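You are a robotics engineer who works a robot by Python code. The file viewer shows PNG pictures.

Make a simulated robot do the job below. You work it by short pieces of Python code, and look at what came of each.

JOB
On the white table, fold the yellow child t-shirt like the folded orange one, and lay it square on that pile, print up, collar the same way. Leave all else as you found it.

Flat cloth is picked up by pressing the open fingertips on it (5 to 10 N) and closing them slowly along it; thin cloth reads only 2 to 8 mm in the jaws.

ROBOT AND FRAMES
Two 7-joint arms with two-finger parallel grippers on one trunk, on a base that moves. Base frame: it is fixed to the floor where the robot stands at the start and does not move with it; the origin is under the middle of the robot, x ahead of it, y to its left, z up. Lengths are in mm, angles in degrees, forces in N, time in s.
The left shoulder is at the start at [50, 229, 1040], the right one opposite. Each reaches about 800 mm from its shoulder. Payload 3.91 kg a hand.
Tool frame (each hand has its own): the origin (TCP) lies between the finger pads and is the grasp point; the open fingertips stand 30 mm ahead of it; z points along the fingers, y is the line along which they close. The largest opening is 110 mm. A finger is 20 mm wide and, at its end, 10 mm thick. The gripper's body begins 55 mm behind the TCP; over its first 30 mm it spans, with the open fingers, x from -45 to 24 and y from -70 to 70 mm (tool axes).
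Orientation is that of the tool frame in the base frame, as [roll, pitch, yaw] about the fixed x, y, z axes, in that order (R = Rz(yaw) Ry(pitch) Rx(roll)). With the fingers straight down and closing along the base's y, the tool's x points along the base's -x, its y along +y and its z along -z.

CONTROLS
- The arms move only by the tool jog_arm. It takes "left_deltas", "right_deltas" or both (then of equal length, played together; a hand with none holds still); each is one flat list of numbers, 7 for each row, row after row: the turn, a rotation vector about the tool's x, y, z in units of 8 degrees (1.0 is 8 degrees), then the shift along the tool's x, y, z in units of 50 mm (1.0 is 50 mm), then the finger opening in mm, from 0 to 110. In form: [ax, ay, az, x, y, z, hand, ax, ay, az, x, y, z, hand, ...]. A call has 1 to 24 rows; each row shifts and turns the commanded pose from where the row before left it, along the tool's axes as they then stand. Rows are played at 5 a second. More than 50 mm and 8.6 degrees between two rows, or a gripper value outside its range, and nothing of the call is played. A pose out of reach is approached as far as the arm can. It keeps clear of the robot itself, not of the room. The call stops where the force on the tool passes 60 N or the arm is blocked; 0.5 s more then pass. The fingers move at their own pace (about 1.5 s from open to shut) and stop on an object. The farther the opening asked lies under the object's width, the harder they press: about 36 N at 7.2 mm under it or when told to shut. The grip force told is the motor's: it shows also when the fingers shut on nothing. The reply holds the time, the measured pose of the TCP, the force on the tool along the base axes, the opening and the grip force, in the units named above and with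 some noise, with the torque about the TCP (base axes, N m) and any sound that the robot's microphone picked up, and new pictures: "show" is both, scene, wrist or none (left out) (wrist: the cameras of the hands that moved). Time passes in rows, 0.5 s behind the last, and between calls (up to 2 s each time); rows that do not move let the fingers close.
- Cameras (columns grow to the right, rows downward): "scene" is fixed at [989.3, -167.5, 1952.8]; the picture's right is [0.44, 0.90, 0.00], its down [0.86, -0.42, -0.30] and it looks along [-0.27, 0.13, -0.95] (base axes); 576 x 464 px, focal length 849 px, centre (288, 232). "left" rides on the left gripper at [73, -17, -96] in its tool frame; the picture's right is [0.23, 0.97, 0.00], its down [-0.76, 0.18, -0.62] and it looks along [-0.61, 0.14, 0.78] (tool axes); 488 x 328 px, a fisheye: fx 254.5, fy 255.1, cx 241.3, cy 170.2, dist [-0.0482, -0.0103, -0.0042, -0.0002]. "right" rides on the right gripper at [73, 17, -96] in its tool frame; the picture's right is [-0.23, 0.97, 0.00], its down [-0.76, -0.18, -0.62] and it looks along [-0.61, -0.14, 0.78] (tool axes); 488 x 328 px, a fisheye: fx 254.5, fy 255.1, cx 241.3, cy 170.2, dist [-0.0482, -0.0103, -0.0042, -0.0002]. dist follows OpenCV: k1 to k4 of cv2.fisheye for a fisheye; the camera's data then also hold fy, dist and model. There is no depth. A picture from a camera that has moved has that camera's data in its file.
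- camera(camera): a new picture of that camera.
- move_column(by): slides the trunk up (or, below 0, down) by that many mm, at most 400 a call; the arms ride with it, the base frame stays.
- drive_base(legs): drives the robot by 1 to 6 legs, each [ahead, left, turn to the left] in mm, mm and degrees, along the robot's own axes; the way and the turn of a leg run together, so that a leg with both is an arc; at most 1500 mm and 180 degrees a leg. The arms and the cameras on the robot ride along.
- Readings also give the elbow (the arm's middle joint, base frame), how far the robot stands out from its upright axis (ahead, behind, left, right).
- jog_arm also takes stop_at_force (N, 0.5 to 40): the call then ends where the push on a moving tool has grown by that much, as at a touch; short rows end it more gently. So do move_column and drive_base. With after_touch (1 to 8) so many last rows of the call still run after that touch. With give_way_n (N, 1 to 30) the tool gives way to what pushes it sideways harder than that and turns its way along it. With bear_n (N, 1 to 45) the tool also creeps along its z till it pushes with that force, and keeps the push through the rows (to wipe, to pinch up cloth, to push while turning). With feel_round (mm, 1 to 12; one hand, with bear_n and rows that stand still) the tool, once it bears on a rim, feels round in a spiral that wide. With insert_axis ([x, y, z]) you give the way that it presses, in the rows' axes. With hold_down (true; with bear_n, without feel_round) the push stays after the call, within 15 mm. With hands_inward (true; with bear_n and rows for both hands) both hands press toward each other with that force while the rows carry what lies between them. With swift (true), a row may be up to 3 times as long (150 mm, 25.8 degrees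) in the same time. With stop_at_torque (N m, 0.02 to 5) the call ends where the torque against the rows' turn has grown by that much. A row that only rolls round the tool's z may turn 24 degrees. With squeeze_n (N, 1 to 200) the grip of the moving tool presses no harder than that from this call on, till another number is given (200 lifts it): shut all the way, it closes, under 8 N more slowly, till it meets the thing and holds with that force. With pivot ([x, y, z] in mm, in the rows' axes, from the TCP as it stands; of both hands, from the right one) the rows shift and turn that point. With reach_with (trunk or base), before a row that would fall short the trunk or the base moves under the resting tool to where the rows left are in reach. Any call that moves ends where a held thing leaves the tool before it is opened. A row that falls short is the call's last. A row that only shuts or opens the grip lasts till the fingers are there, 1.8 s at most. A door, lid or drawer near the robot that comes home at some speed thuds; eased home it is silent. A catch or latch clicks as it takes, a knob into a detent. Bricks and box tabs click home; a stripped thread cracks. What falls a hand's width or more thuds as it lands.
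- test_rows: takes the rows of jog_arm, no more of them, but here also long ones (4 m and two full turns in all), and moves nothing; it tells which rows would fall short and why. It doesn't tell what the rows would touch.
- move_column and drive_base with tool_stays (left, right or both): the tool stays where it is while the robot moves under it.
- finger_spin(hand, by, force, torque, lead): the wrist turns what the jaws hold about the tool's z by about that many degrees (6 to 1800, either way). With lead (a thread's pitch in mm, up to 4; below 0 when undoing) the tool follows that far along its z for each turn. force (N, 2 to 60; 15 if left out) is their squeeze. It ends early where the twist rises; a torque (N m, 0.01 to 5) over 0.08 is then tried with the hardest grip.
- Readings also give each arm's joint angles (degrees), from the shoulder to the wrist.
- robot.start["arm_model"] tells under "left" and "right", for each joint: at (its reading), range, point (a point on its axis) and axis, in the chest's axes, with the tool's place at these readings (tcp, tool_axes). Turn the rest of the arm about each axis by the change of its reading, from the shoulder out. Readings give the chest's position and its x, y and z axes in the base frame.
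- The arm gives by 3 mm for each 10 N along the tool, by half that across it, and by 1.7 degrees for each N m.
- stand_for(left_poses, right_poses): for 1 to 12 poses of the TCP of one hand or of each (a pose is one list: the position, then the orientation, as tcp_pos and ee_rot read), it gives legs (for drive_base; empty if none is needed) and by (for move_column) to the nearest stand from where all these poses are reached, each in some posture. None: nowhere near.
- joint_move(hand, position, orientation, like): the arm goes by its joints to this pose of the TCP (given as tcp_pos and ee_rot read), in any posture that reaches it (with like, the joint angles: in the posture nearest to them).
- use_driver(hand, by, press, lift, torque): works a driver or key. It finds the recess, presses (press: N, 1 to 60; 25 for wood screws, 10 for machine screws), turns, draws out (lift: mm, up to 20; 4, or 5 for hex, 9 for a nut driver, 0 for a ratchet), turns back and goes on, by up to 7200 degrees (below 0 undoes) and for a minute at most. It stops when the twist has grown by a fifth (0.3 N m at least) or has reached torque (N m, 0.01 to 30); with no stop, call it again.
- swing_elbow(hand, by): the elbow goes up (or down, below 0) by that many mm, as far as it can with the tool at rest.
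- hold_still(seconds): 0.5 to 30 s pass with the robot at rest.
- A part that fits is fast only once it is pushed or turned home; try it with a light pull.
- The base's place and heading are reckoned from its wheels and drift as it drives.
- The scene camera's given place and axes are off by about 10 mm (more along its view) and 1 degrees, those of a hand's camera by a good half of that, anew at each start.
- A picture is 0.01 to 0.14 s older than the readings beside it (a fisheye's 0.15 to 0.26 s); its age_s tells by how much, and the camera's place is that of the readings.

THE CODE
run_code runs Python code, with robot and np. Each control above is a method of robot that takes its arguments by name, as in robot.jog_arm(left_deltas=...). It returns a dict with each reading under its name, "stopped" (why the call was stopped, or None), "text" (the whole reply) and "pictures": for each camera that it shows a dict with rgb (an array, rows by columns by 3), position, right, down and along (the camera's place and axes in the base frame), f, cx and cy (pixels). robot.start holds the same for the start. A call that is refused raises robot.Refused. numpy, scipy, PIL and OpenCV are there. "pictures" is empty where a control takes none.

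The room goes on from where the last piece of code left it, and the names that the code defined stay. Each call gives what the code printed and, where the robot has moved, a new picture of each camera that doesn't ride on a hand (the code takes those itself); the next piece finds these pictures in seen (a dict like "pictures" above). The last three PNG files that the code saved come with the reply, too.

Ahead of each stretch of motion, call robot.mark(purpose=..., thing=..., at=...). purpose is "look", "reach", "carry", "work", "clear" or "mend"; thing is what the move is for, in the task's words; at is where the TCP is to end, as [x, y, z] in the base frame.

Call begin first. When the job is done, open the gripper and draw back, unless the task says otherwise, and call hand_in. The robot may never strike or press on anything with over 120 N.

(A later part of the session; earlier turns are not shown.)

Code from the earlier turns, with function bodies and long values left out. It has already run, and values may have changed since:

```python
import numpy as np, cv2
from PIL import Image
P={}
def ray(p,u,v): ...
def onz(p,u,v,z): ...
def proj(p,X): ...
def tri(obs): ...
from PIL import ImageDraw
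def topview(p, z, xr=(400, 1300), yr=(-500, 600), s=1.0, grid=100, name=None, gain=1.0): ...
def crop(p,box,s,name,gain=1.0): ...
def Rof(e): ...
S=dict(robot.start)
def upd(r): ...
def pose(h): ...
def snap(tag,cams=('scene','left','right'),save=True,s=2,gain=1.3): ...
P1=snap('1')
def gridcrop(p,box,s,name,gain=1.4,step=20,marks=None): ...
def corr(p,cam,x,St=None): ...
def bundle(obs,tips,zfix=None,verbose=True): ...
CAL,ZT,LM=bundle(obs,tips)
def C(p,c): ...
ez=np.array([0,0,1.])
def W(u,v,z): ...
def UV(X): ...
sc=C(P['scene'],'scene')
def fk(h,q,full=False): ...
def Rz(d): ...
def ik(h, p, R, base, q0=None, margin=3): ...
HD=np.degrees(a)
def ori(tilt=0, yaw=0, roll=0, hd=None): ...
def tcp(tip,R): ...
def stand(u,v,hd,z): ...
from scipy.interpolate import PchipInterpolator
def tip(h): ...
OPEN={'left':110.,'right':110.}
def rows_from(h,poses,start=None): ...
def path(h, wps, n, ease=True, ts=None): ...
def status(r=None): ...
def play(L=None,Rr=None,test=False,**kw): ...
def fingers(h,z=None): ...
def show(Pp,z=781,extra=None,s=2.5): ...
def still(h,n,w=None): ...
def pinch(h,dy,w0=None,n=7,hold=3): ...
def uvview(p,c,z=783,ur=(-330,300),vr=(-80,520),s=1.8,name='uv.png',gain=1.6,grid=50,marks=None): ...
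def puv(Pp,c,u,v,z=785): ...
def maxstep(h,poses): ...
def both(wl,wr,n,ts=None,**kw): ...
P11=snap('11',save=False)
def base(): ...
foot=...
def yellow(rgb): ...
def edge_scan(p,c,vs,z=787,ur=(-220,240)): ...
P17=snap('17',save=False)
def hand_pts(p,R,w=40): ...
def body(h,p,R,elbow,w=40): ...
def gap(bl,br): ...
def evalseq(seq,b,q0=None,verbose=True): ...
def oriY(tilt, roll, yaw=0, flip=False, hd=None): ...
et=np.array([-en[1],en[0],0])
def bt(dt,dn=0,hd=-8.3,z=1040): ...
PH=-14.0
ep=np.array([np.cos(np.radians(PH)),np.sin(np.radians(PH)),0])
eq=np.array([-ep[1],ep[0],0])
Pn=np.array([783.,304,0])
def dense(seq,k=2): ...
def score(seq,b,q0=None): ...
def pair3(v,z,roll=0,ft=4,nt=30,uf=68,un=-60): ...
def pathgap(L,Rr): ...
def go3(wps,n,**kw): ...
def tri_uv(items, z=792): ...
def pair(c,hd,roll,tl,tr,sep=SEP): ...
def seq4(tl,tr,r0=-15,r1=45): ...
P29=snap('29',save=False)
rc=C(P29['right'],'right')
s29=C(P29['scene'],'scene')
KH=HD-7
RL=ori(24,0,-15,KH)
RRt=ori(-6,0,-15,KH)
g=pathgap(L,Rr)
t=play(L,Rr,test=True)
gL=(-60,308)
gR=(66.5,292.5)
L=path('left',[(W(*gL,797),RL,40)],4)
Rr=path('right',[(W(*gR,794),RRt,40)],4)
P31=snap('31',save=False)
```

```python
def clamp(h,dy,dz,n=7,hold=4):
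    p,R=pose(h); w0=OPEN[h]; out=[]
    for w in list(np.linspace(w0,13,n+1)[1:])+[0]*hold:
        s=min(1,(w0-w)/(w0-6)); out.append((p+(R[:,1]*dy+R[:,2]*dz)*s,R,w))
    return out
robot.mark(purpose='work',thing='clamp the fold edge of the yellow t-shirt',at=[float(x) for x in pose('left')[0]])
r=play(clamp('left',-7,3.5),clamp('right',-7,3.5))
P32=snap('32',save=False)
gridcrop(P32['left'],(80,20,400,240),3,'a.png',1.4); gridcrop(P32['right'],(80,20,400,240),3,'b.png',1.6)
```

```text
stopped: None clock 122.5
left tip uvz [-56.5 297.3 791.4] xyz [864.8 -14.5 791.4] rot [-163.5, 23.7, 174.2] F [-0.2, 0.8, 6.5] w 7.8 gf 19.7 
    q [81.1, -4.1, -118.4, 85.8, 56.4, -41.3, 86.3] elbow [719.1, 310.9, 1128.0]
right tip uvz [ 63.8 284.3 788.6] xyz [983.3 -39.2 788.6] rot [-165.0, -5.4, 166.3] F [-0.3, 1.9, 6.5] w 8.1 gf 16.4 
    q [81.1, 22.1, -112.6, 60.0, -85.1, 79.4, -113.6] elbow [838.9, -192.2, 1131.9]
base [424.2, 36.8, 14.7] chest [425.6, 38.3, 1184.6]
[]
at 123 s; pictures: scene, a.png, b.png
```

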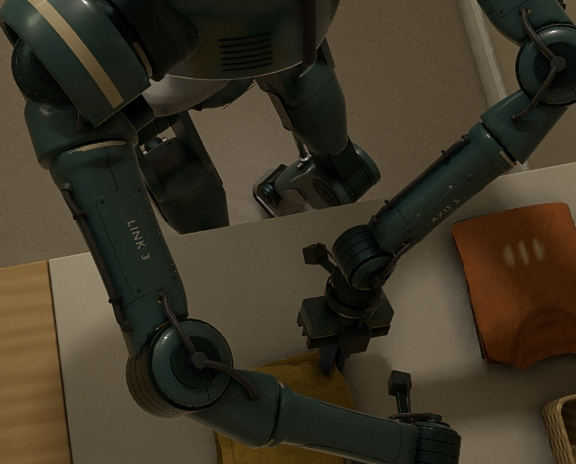

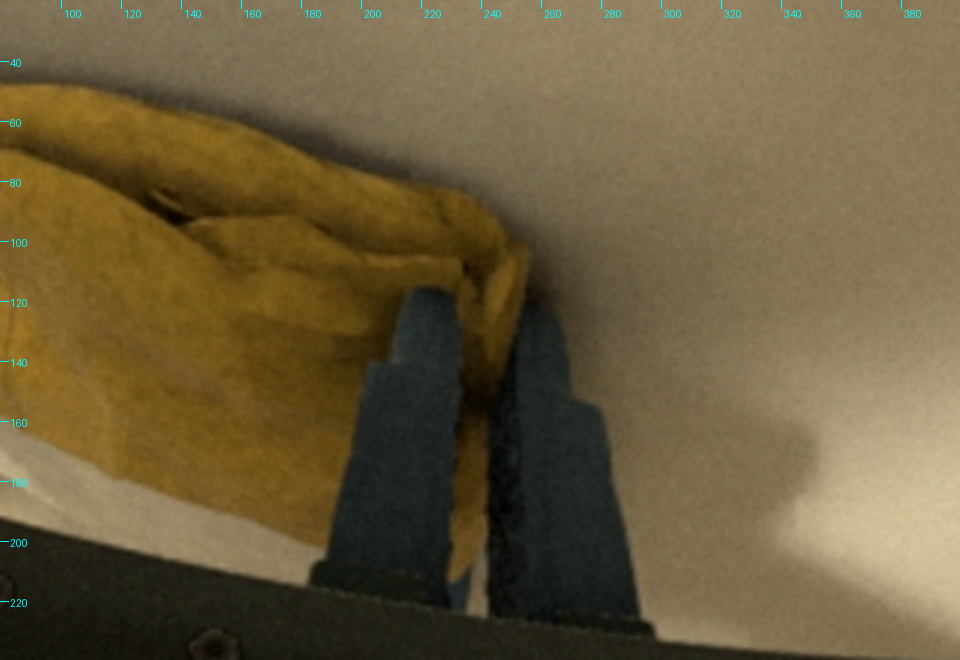

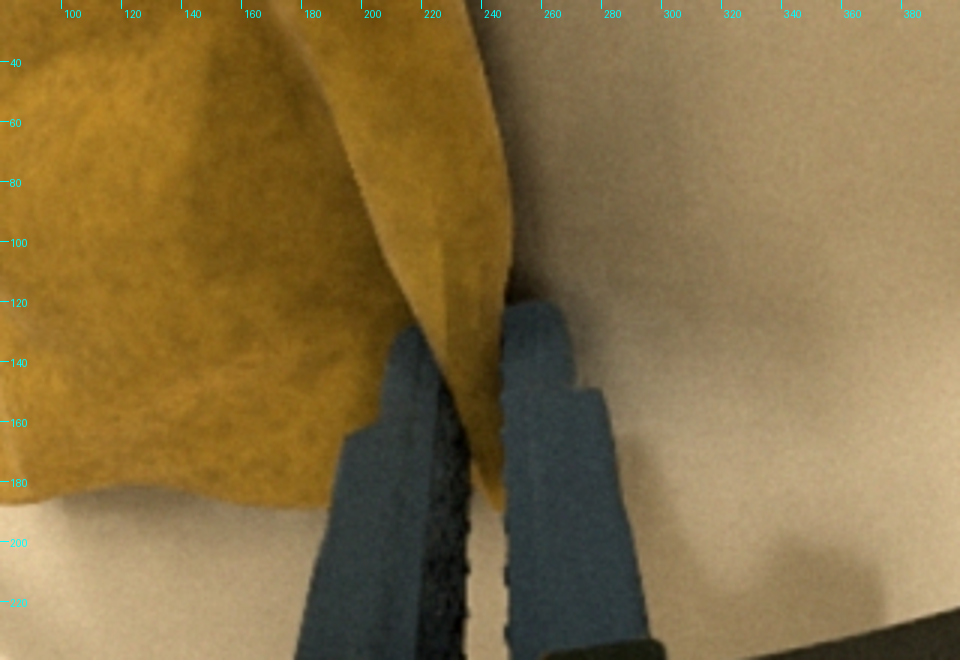

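```python
c0=(tip('left')+tip('right'))/2; d=tip('right')-tip('left'); print(UV(c0),np.linalg.norm(d),np.degrees(np.arctan2(d[1],d[0])),d[2])
SEP=122.5
def pair(c,hd,roll,tl=24,tr=-6):
    e=Rz(hd)@np.array([1.,0,0])
    return dict(left=(c-e*SEP/2+ez*1.0,ori(tl,0,roll,hd)),right=(c+e*SEP/2-ez*1.0,ori(tr,0,roll,hd)))
def pairpath(wps,n,ease=True):
    # wps: (centre, heading, roll) from the present pair state PS
    A=np.array([np.r_[w[0],w[1],w[2]] for w in [PS]+list(wps)]); k=np.linspace(0,1,len(A))
    f=PchipInterpolator(k,A) if len(A)>2 else (lambda s:A[0]+(A[1]-A[0])*s)
    while True:
        L=[];Rr=[]
        for i in range(1,n+1):
            s=i/n
            if ease: s=min(1,0.5*s+0.5*(1-np.cos(np.pi*s))/2)
            x=f(s); pp=pair(x[:3],x[3],x[4]); L.append((tcp(*pp['left']),pp['left'][1],0)); Rr.append((tcp(*pp['right']),pp['right'][1],0))
        if max(maxstep('left',L),maxstep('right',Rr))<=1 or n>=24: return L,Rr
        n+=1
def gopair(wps,n,run=True,**kw):
    global PS
    L,Rr=pairpath(wps,n); g=pathgap(L,Rr); print(len(L),g); t=play(L,Rr,test=True)
    if run and min(g[0])>12 and 'every row' in t['text']:
        r=play(L,Rr,**kw); PS=wps[-1]; return r
PS=(c0,KH,-15)
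robot.mark(purpose='carry',thing='folded yellow t-shirt, turned over onto the pile',at=[float(x) for x in Pn+ep*28+ez*860])
r=gopair([(W(0,272,870),KH,-10),(W(-3,255,960),KH,-4),(W(-3,262,1025),KH,0)],14)
P33=snap('33',save=False); show(P33,z=None)
```

```text
[  3.64596839 290.83324413 789.95608433] 121.04040283109825 -11.75499024046074 -2.8105094491992304
14 ([28, 28, 28, 28, 28, 28, 28, 28, 28, 28, 28, 28, 28, 28], 538)
every row is in reach
stopped: None clock 126.2
left tip uvz [ -61.8  268.8 1023.3] xyz [ 856.8  -42.4 1023.3] rot [179.8, 23.7, 167.1] F [0.2, -0.2, -0.5] w 7.4 gf 18.0 
    q [108.6, -11.5, -98.5, 89.0, 85.4, -71.6, 75.6] elbow [712.1, 267.1, 1278.0]
right tip uvz [  58.8  253.3 1020.5] xyz [ 975.3  -69.6 1020.5] rot [-179.9, -6.4, 167.2] F [-0.2, 0.1, -0.1] w 7.4 gf 13.9 
    q [104.2, 44.2, -101.6, 84.6, -73.9, 92.0, -112.9] elbow [808.0, -306.0, 1239.1]
base [424.2, 36.8, 14.7] chest [426.6, 38.0, 1184.9]
[]
at 126 s; pictures: scene, left.png, right.png, scene.png
```

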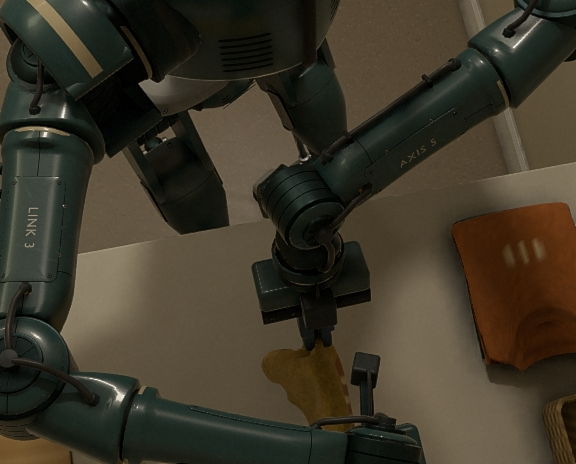

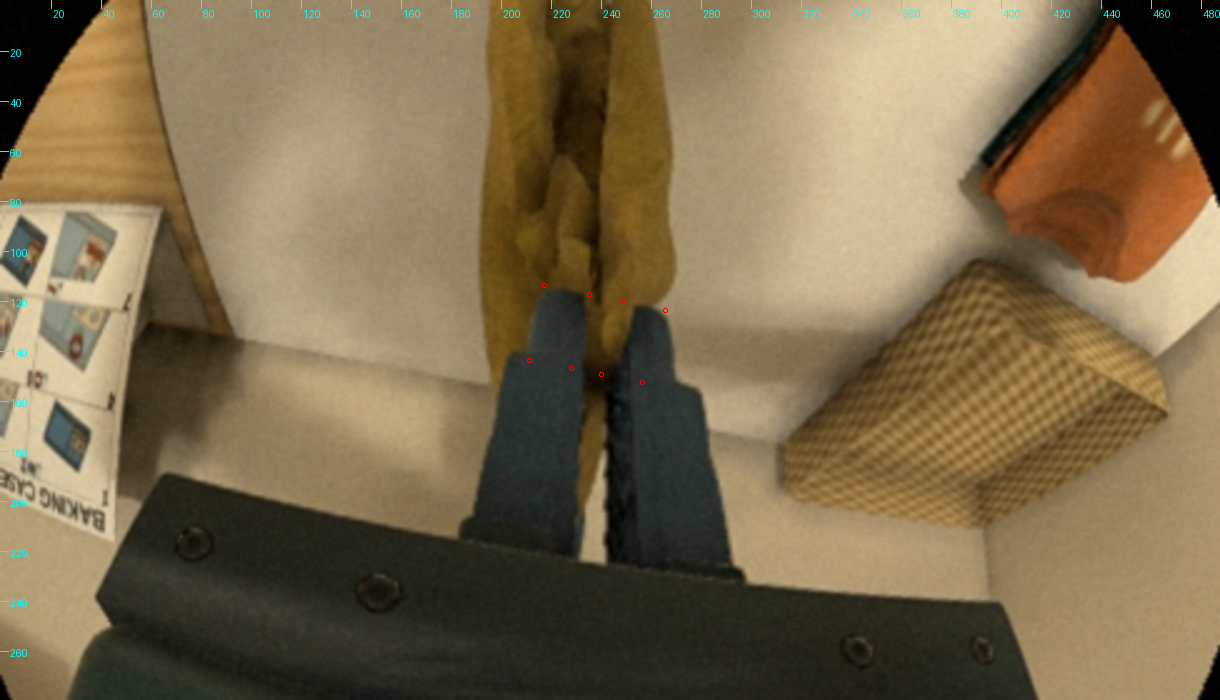

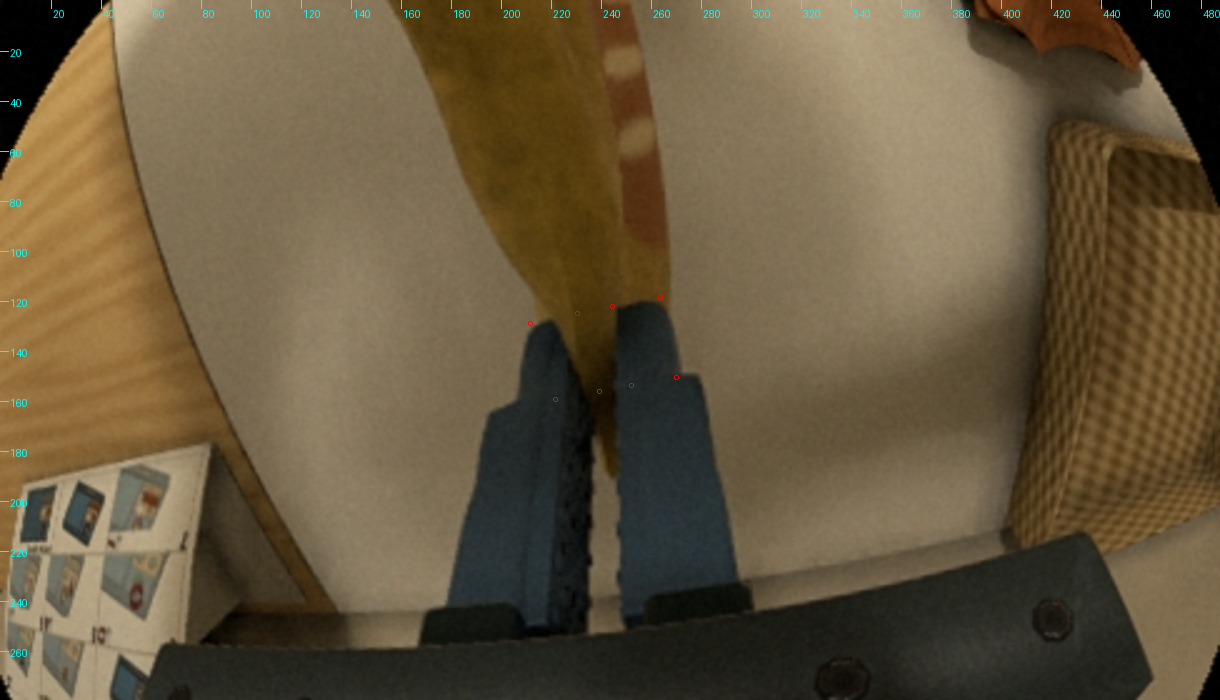

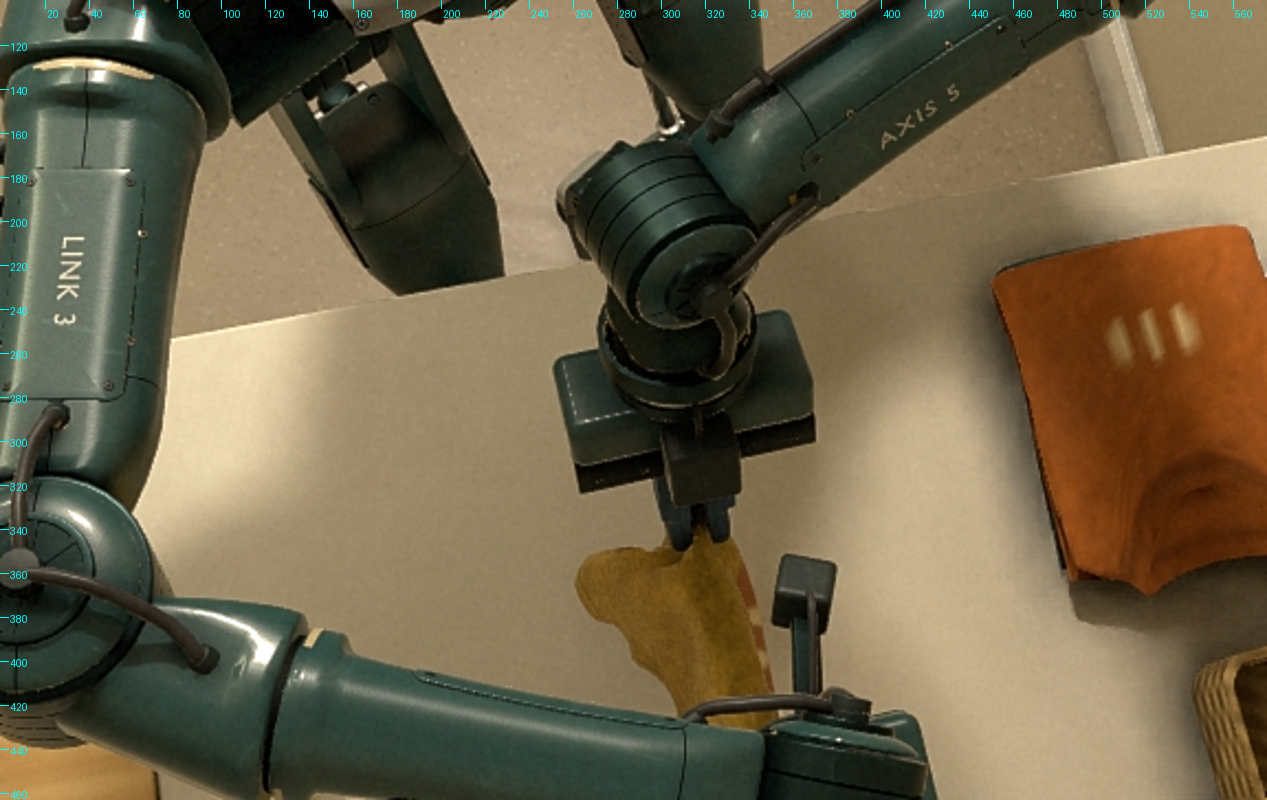

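```python
DR=np.array([2.,7.,0]); Pr=Pn+DR
def PP(a_,b_,z): return Pr+ep*a_+eq*b_+ez*z
def toP(X,world=False): X=np.asarray(X)-(Pn if world else Pr); return np.array([X@ep,X@eq,X[2]]).round(1)
print('basket foot',toP(onz(sc,560,399,781),True),'rim',toP(onz(sc,575,393,856),True),'neck',toP([981,205,810],True),toP([1004,306,808],True))
wps=[(W(3,350,1052),KH-20,2),(W(22,470,1062),KH-56,5),(PP(226,0,1058),PH-90,8)]
L,Rr=pairpath(wps,22); print(pathgap(L,Rr)); t=play(L,Rr,test=True)
# first two thirds, then check the left elbow against the wall
if 'every row' in t['text']:
    r=play(L[:14],Rr[:14]); print('elbow t',np.array(S['left_elbow'])@et)
    if np.array(S['left_elbow'])@et<690 and r['stopped'] is None:
        r=play(L[14:],Rr[14:]); PS=wps[-1]; print('elbow t',np.array(S['left_elbow'])@et)
P34=snap('34',save=False); show(P34,z=None)
```

```text
basket foot [261.3  -0.6 781. ] rim [260.9  -5.3 856. ] neck [216.1 -48.2 810. ] [214.   55.4 808. ]
([28, 28, 28, 28, 28, 28, 28, 28, 28, 28, 28, 28, 28, 28, 28, 28, 28, 28, 28, 28, 28, 28], 717)
left hand would fall short: row 22 (row 22: the arm is stretched; short by 5.0 mm and 1.0 degrees; no clear posture reaches the last pose from here; it does with the base 100.0 mm ahead and 0.0 to the left; it does with the tool turned by [15.0, -24.0, 11.0] degrees about the base axes; with reach_with the robot looks for a place from which the rows are in reach)
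at 129 s; pictures: scene, left.png, right.png, scene.png
```

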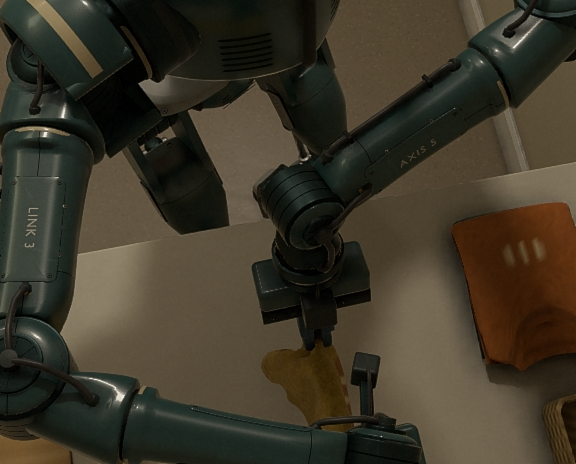

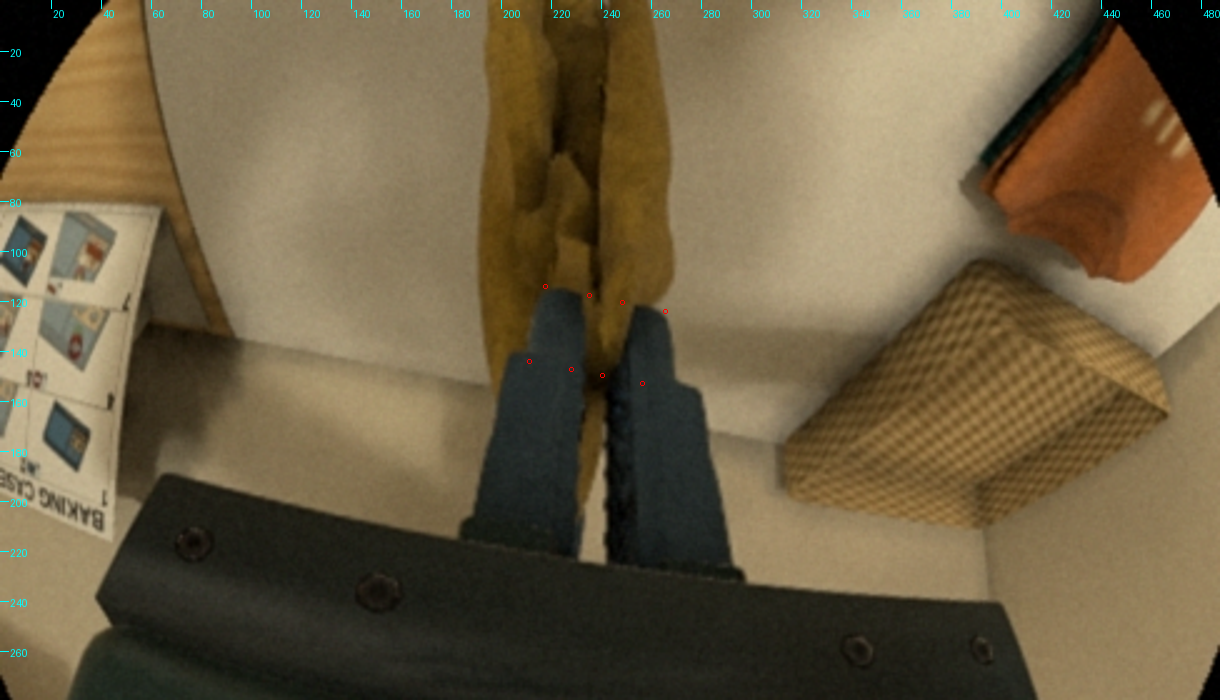

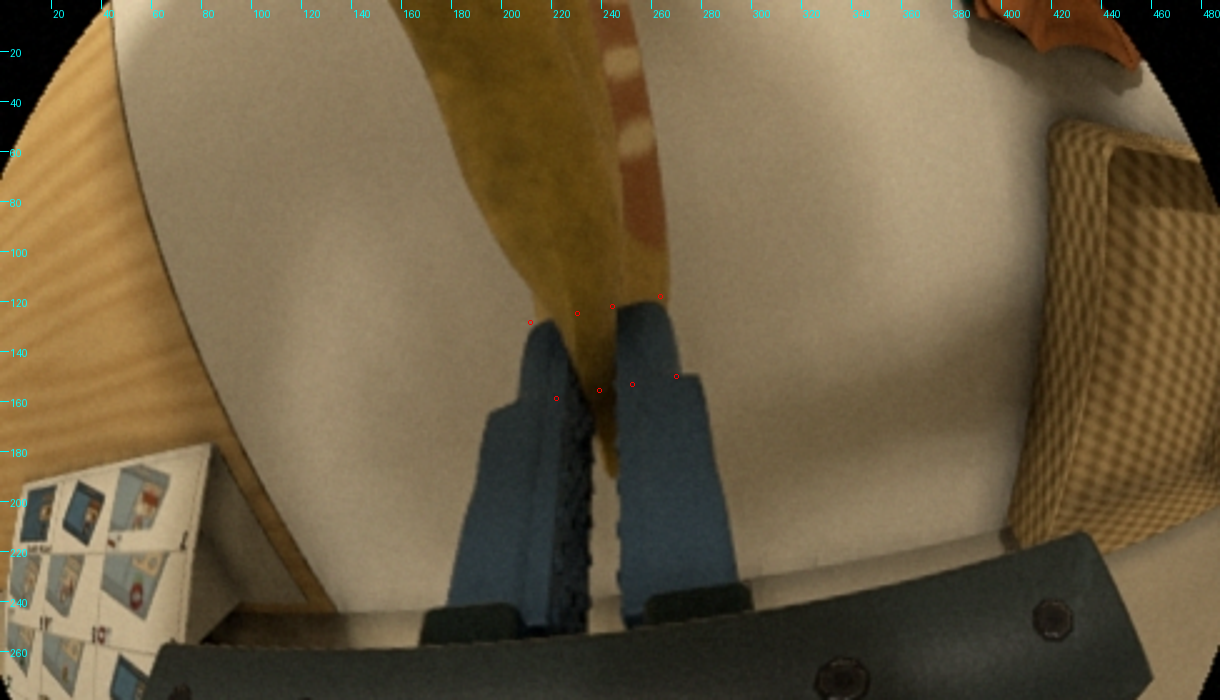

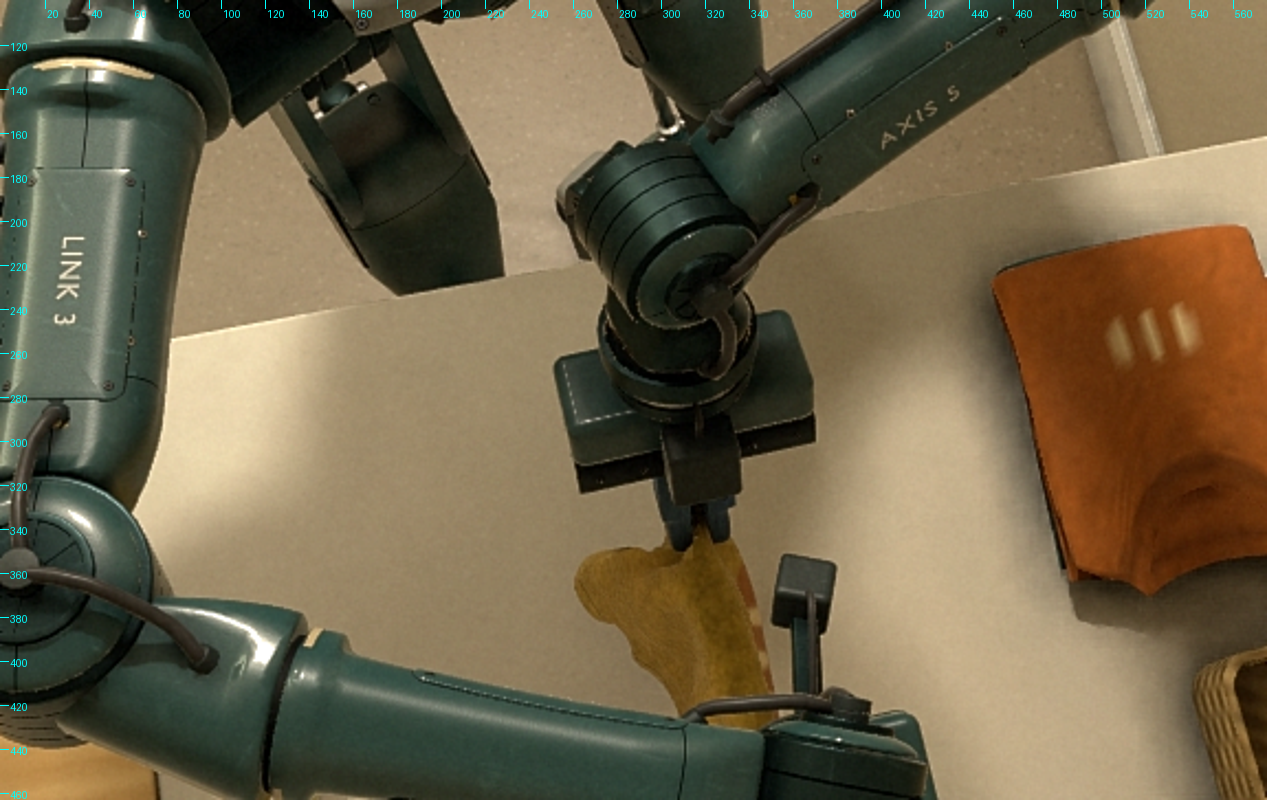

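```python
wps=[(W(3,350,1052),KH-20,4),(W(20,470,1060),KH-56,12),(PP(222,2,1056),PH-90,20)]
rest=[(PP(222,2,1020),PH-90,22),(PP(180,2,990),PH-90,26),(PP(120,2,935),PH-90,33),(PP(65,2,875),PH-90,40),(PP(22,2,836),PH-90,45)]
Lt=[];Rt=[]
for w in wps+rest:
    pp=pair(*w); Lt.append((tcp(*pp['left']),pp['left'][1],0)); Rt.append((tcp(*pp['right']),pp['right'][1],0))
t0_=play(Lt,Rt,test=True)
L,Rr=pairpath(wps,22); print(pathgap(L,Rr)); t=play(L,Rr,test=True)
if 'every row' in t['text'] and 'every row' in t0_['text']:
    r=play(L[:14],Rr[:14]); print('elbow t',np.array(S['left_elbow'])@et)
    if np.array(S['left_elbow'])@et<690 and r['stopped'] is None:
        r=play(L[14:],Rr[14:]); PS=wps[-1]; print('elbow t',np.array(S['left_elbow'])@et)
    P34=snap('34',save=False); show(P34,z=None)
```

```text
every row is in reach
([28, 28, 28, 28, 28, 28, 28, 28, 28, 28, 28, 28, 28, 28, 28, 28, 28, 28, 28, 28, 28, 28], 718)
every row is in reach
stopped: None clock 134.3
left tip uvz [  -7.2  526.6 1060.8] xyz [ 936.2  208.8 1060.8] rot [166.8, 23.2, 105.9] F [0.2, -0.1, -0.3] w 7.0 gf 17.3 
    q [101.7, 30.6, -93.2, 91.5, 98.9, -66.1, -25.2] elbow [641.7, 478.0, 1240.9]
right tip uvz [  47.2  417.1 1059.8] xyz [ 979.7   94.6 1059.8] rot [167.6, -5.8, 112.4] F [0.1, -0.2, -0.4] w 7.4 gf 14.1 
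    q [109.8, 26.9, -103.0, 84.9, -77.7, 75.4, -40.4] elbow [825.9, -220.0, 1278.0]
base [424.2, 36.8, 14.7] chest [426.8, 37.9, 1185.2]
[]
elbow t 626.0611226203284
stopped: None clock 136.4
left tip uvz [  61.3  643.7 1056.5] xyz [1015.8  318.7 1056.5] rot [158.4, 22.7, 67.2] F [0.2, -0.2, -0.1] w 7.0 gf 16.8 
    q [92.8, 22.2, -81.8, 45.0, 111.8, -82.3, -100.5] elbow [675.1, 442.9, 1203.1]
right tip uvz [  43.2  522.4 1055.5] xyz [ 986.   199.7 1055.5] rot [159.9, -6.0, 78.0] F [0.2, 0.0, -0.3] w 7.4 gf 13.7 
    q [110.5, 2.7, -107.7, 68.2, -85.0, 77.1, 2.3] elbow [816.1, -91.1, 1289.1]
base [424.2, 36.8, 14.7] chest [426.8, 38.0, 1185.2]
[]
elbow t 600.6575099953673
at 137 s; pictures: scene, left.png, right.png, scene.png
```

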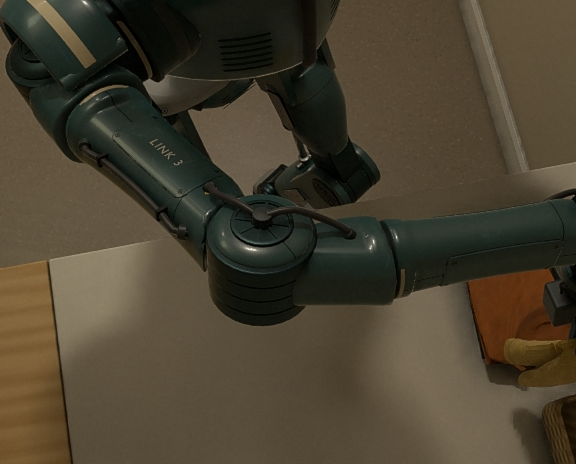

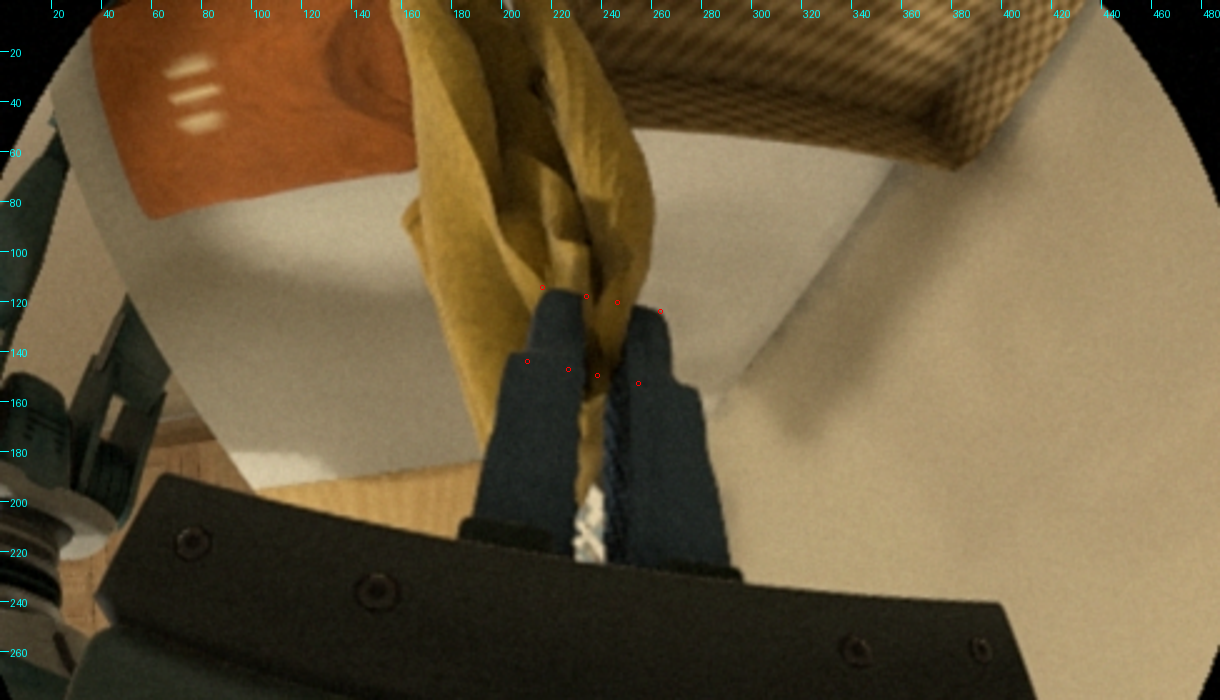

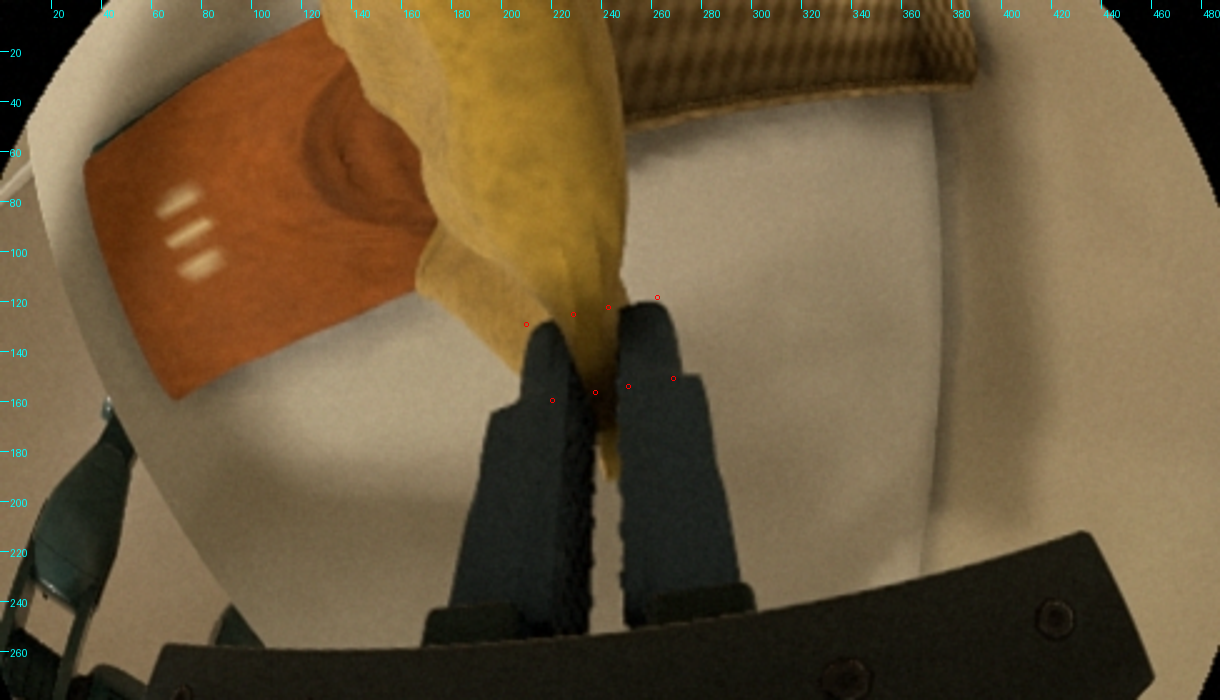

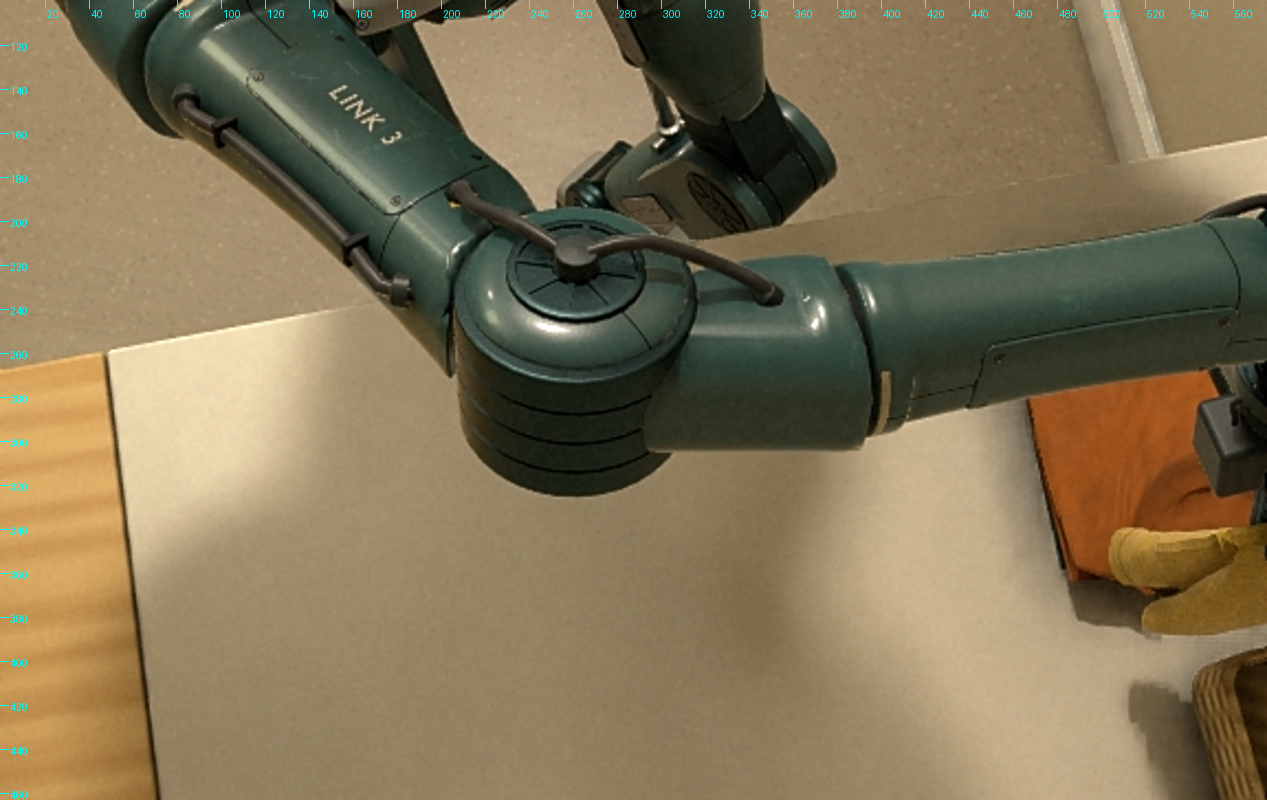

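```python
lc3=C(P34['left'],'left'); rc3=C(P34['right'],'right'); s34=C(P34['scene'],'scene')
for nm,a_,b_ in[('p3',(74.5,26),(70.5,80)),('p2',(77,37),(75,92.5)),('p1',(79.5,48.5),(79.5,105)),('nearR',(61,86.5),(70,159))]:
    X,e=tri([(lc3,*a_),(rc3,*b_)]); print(nm,toP(X),e)
print('world p1..3',[toP(LM[k],True) for k in('o_p1','o_p2','o_p3')])
for z in(810,816):
    print(z,'right cam nearL',toP(onz(rc3,34,65,z)),'nearR',toP(onz(rc3,70,159,z)),'edgeR',toP(onz(rc3,165,116,z)),'edgeL',toP(onz(rc3,128,8,z)),'| left cam nearR',toP(onz(lc3,61,86.5,z)),'edgeR',toP(onz(lc3,165,67,z)))
X,e=tri([(s34,504,350),(rc3,166.5,114),(lc3,160,88)]); print('hem corner',toP(X),e)
print('shoulder corner if z=865',toP(onz(s34,519,381,865),True),'hem',toP(onz(s34,504,350,865),True))
def pview(p,c,z,name,gain=1.4,s=3,ar=(-70,290),br=(-150,150),world=False):
    q=C(p,c); a_=np.arange(ar[1],ar[0],-1/s); b_=np.arange(br[1],br[0],-1/s); A,B=np.meshgrid(a_,b_,indexing='ij')
    X=(Pn if c=='scene' else Pr)+A[...,None]*ep+B[...,None]*eq+z*ez; uv=proj(q,X).astype(np.float32)
    im=cv2.remap(p['rgb'],uv[...,0],uv[...,1],cv2.INTER_CUBIC)
    I=Image.fromarray(np.clip(im*gain,0,255).astype(np.uint8)).convert('RGBA'); ov=Image.new('RGBA',I.size,(0,0,0,0)); d=ImageDraw.Draw(ov)
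    for x in range(-60,ar[1],30): y=(ar[1]-x)*s; d.line([(0,y),(I.width,y)],fill=(0,255,255,70)); d.text((2,y+1),str(x),fill=(255,255,255,255))
    for x in range(-120,br[1],30): y=(br[1]-x)*s; d.line([(y,0),(y,I.height)],fill=(0,255,255,70)); d.text((y+2,2),str(x),fill=(255,255,255,255))
    I=Image.alpha_composite(I,ov).convert('RGB')
    if name: I.save(name)
    return I
def side(ims,name):
    I=Image.new('RGB',(sum(i.width for i in ims),max(i.height for i in ims))); x=0
    for i in ims: I.paste(i,(x,0)); x+=i.width
    I.save(name)
side([pview(P34['right'],'right',813,None,s=2.2),pview(P['scene'],'scene',813,None,1.8,s=2.2)],'a.png')
gridcrop(P34['scene'],(470,290,576,420),7,'b.png',2,step=10)
```

```text
p3 [ 56.7  15.7 809.5] [0.5, 0.5]
p2 [ 57.1  -5.5 809.3] [0.5, 0.5]
p1 [ 58.3 -26.2 812.4] [0.4, 0.4]
nearR [  3.1 -96.5 810.5] [0.4, 0.4]
world p1..3 [array([ 61.1, -25.1, 820.6]), array([ 60. ,  -2.1, 817.9]), array([ 59.8,  19.9, 818.1])]
810 right cam nearL [ -0.3  73.  810. ] nearR [  2.4 -96.6 810. ] edgeR [174.6 -94.3 810. ] edgeL [168.9  81.4 810. ] | left cam nearR [  3.3 -96.8 810. ] edgeR [192.4 -94.5 810. ]
816 right cam nearL [  3.   71.7 816. ] nearR [  5.6 -95.1 816. ] edgeR [175.  -92.8 816. ] edgeL [169.4  80.  816. ] | left cam nearR [  6.6 -91.6 816. ] edgeR [192.2 -89.3 816. ]
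hem corner [184.1 -84.6 863.5] [6.2, 6.3, 3.8]
shoulder corner if z=865 [231.9 -73.4 865. ] hem [190.1 -80.7 865. ]
at 137 s; pictures: a.png, b.png
```

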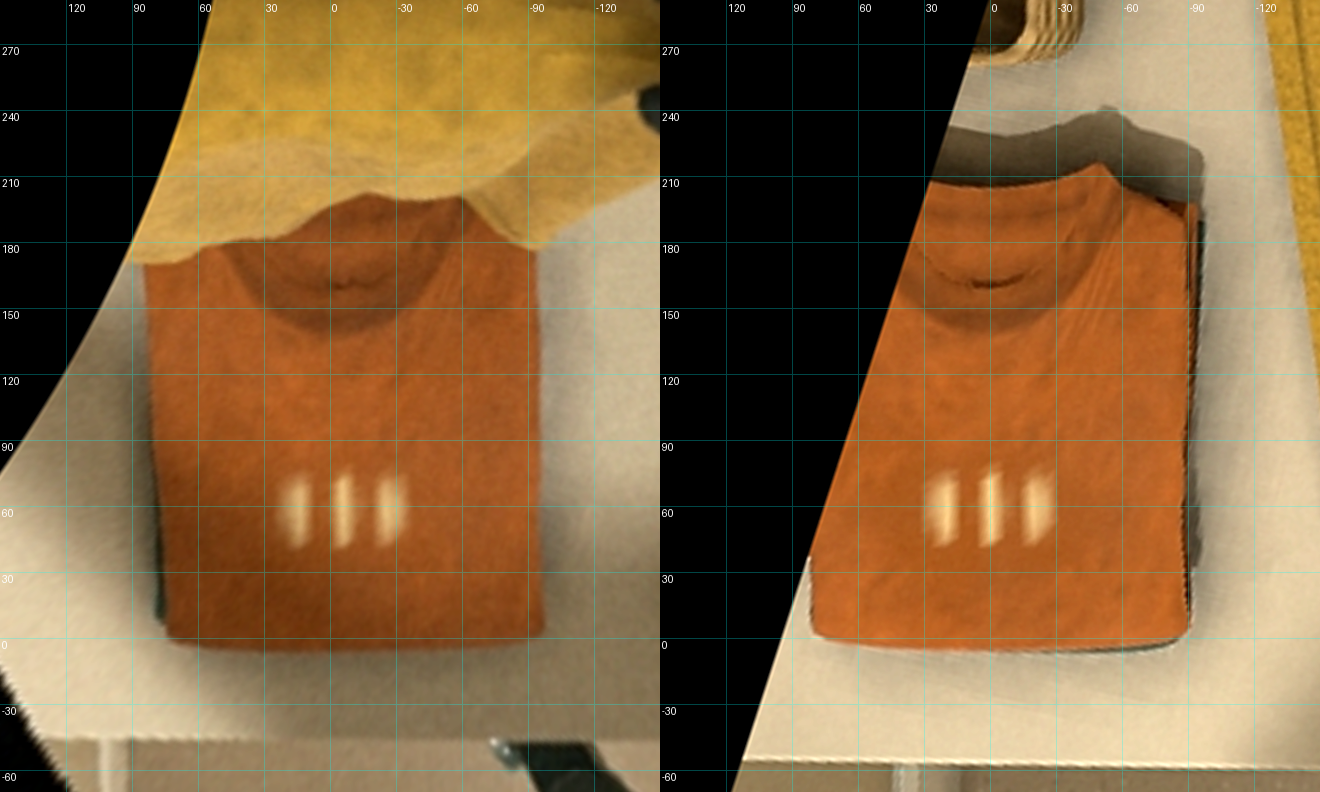

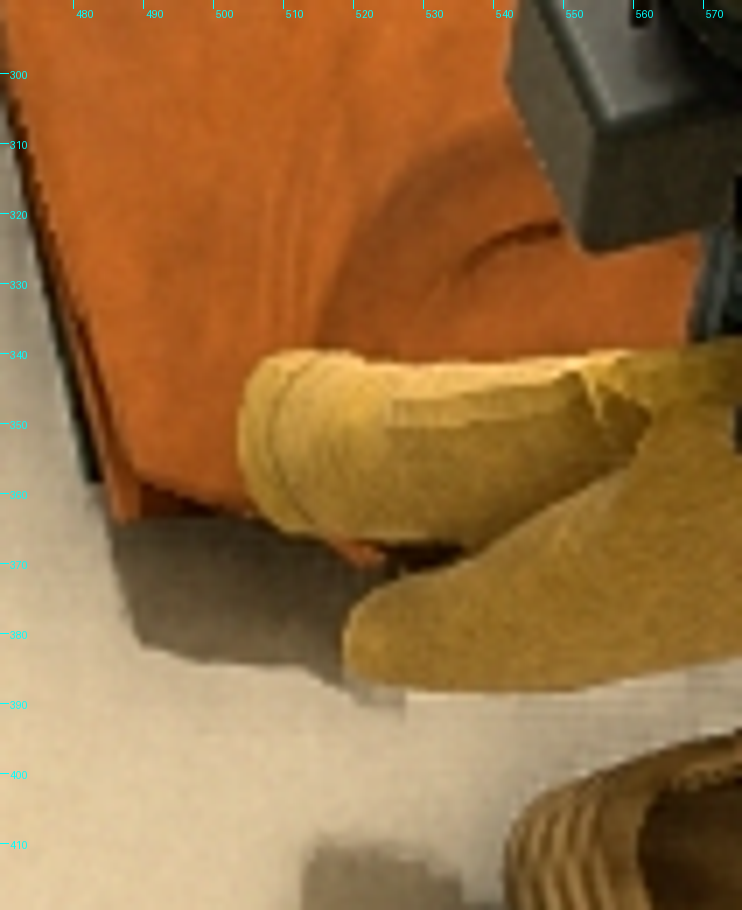

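```python
HP=PH-90+1.3
wps=[(PP(225,-4,1018),HP,22),(PP(200,-5,1001),HP,24),(PP(150,-6,964),HP,29)]
r=gopair(wps,11); print('elbow t',np.array(S['left_elbow'])@et)
P35=snap('35',save=False); show(P35,z=None)
gridcrop(P35['scene'],(430,250,576,420),6,'scene.png',2,step=10)
```

```text
11 ([28, 28, 28, 28, 28, 28, 28, 28, 28, 28, 28], 719)
every row is in reach
stopped: None clock 140.0
left tip uvz [-12.2 646.6 964.4] xyz [943.  328.7 964.4] rot [148.7, 20.9, 65.0] F [0.1, -0.2, -0.1] w 7.0 gf 17.1 
    q [81.4, 45.9, -85.1, 83.1, 107.2, -57.9, -94.0] elbow [583.2, 531.9, 1153.0]
right tip uvz [-26.8 525.1 963.5] xyz [916.6 209.2 963.5] rot [150.9, -4.9, 80.2] F [0.4, 0.0, -0.4] w 7.4 gf 12.9 
    q [108.5, -2.4, -116.9, 86.7, -99.0, 71.1, 27.6] elbow [811.9, -64.0, 1275.2]
base [424.2, 36.8, 14.7] chest [426.9, 38.1, 1185.3]
[]
elbow t 663.229326426865
at 140 s; pictures: scene, left.png, right.png, scene.png
```

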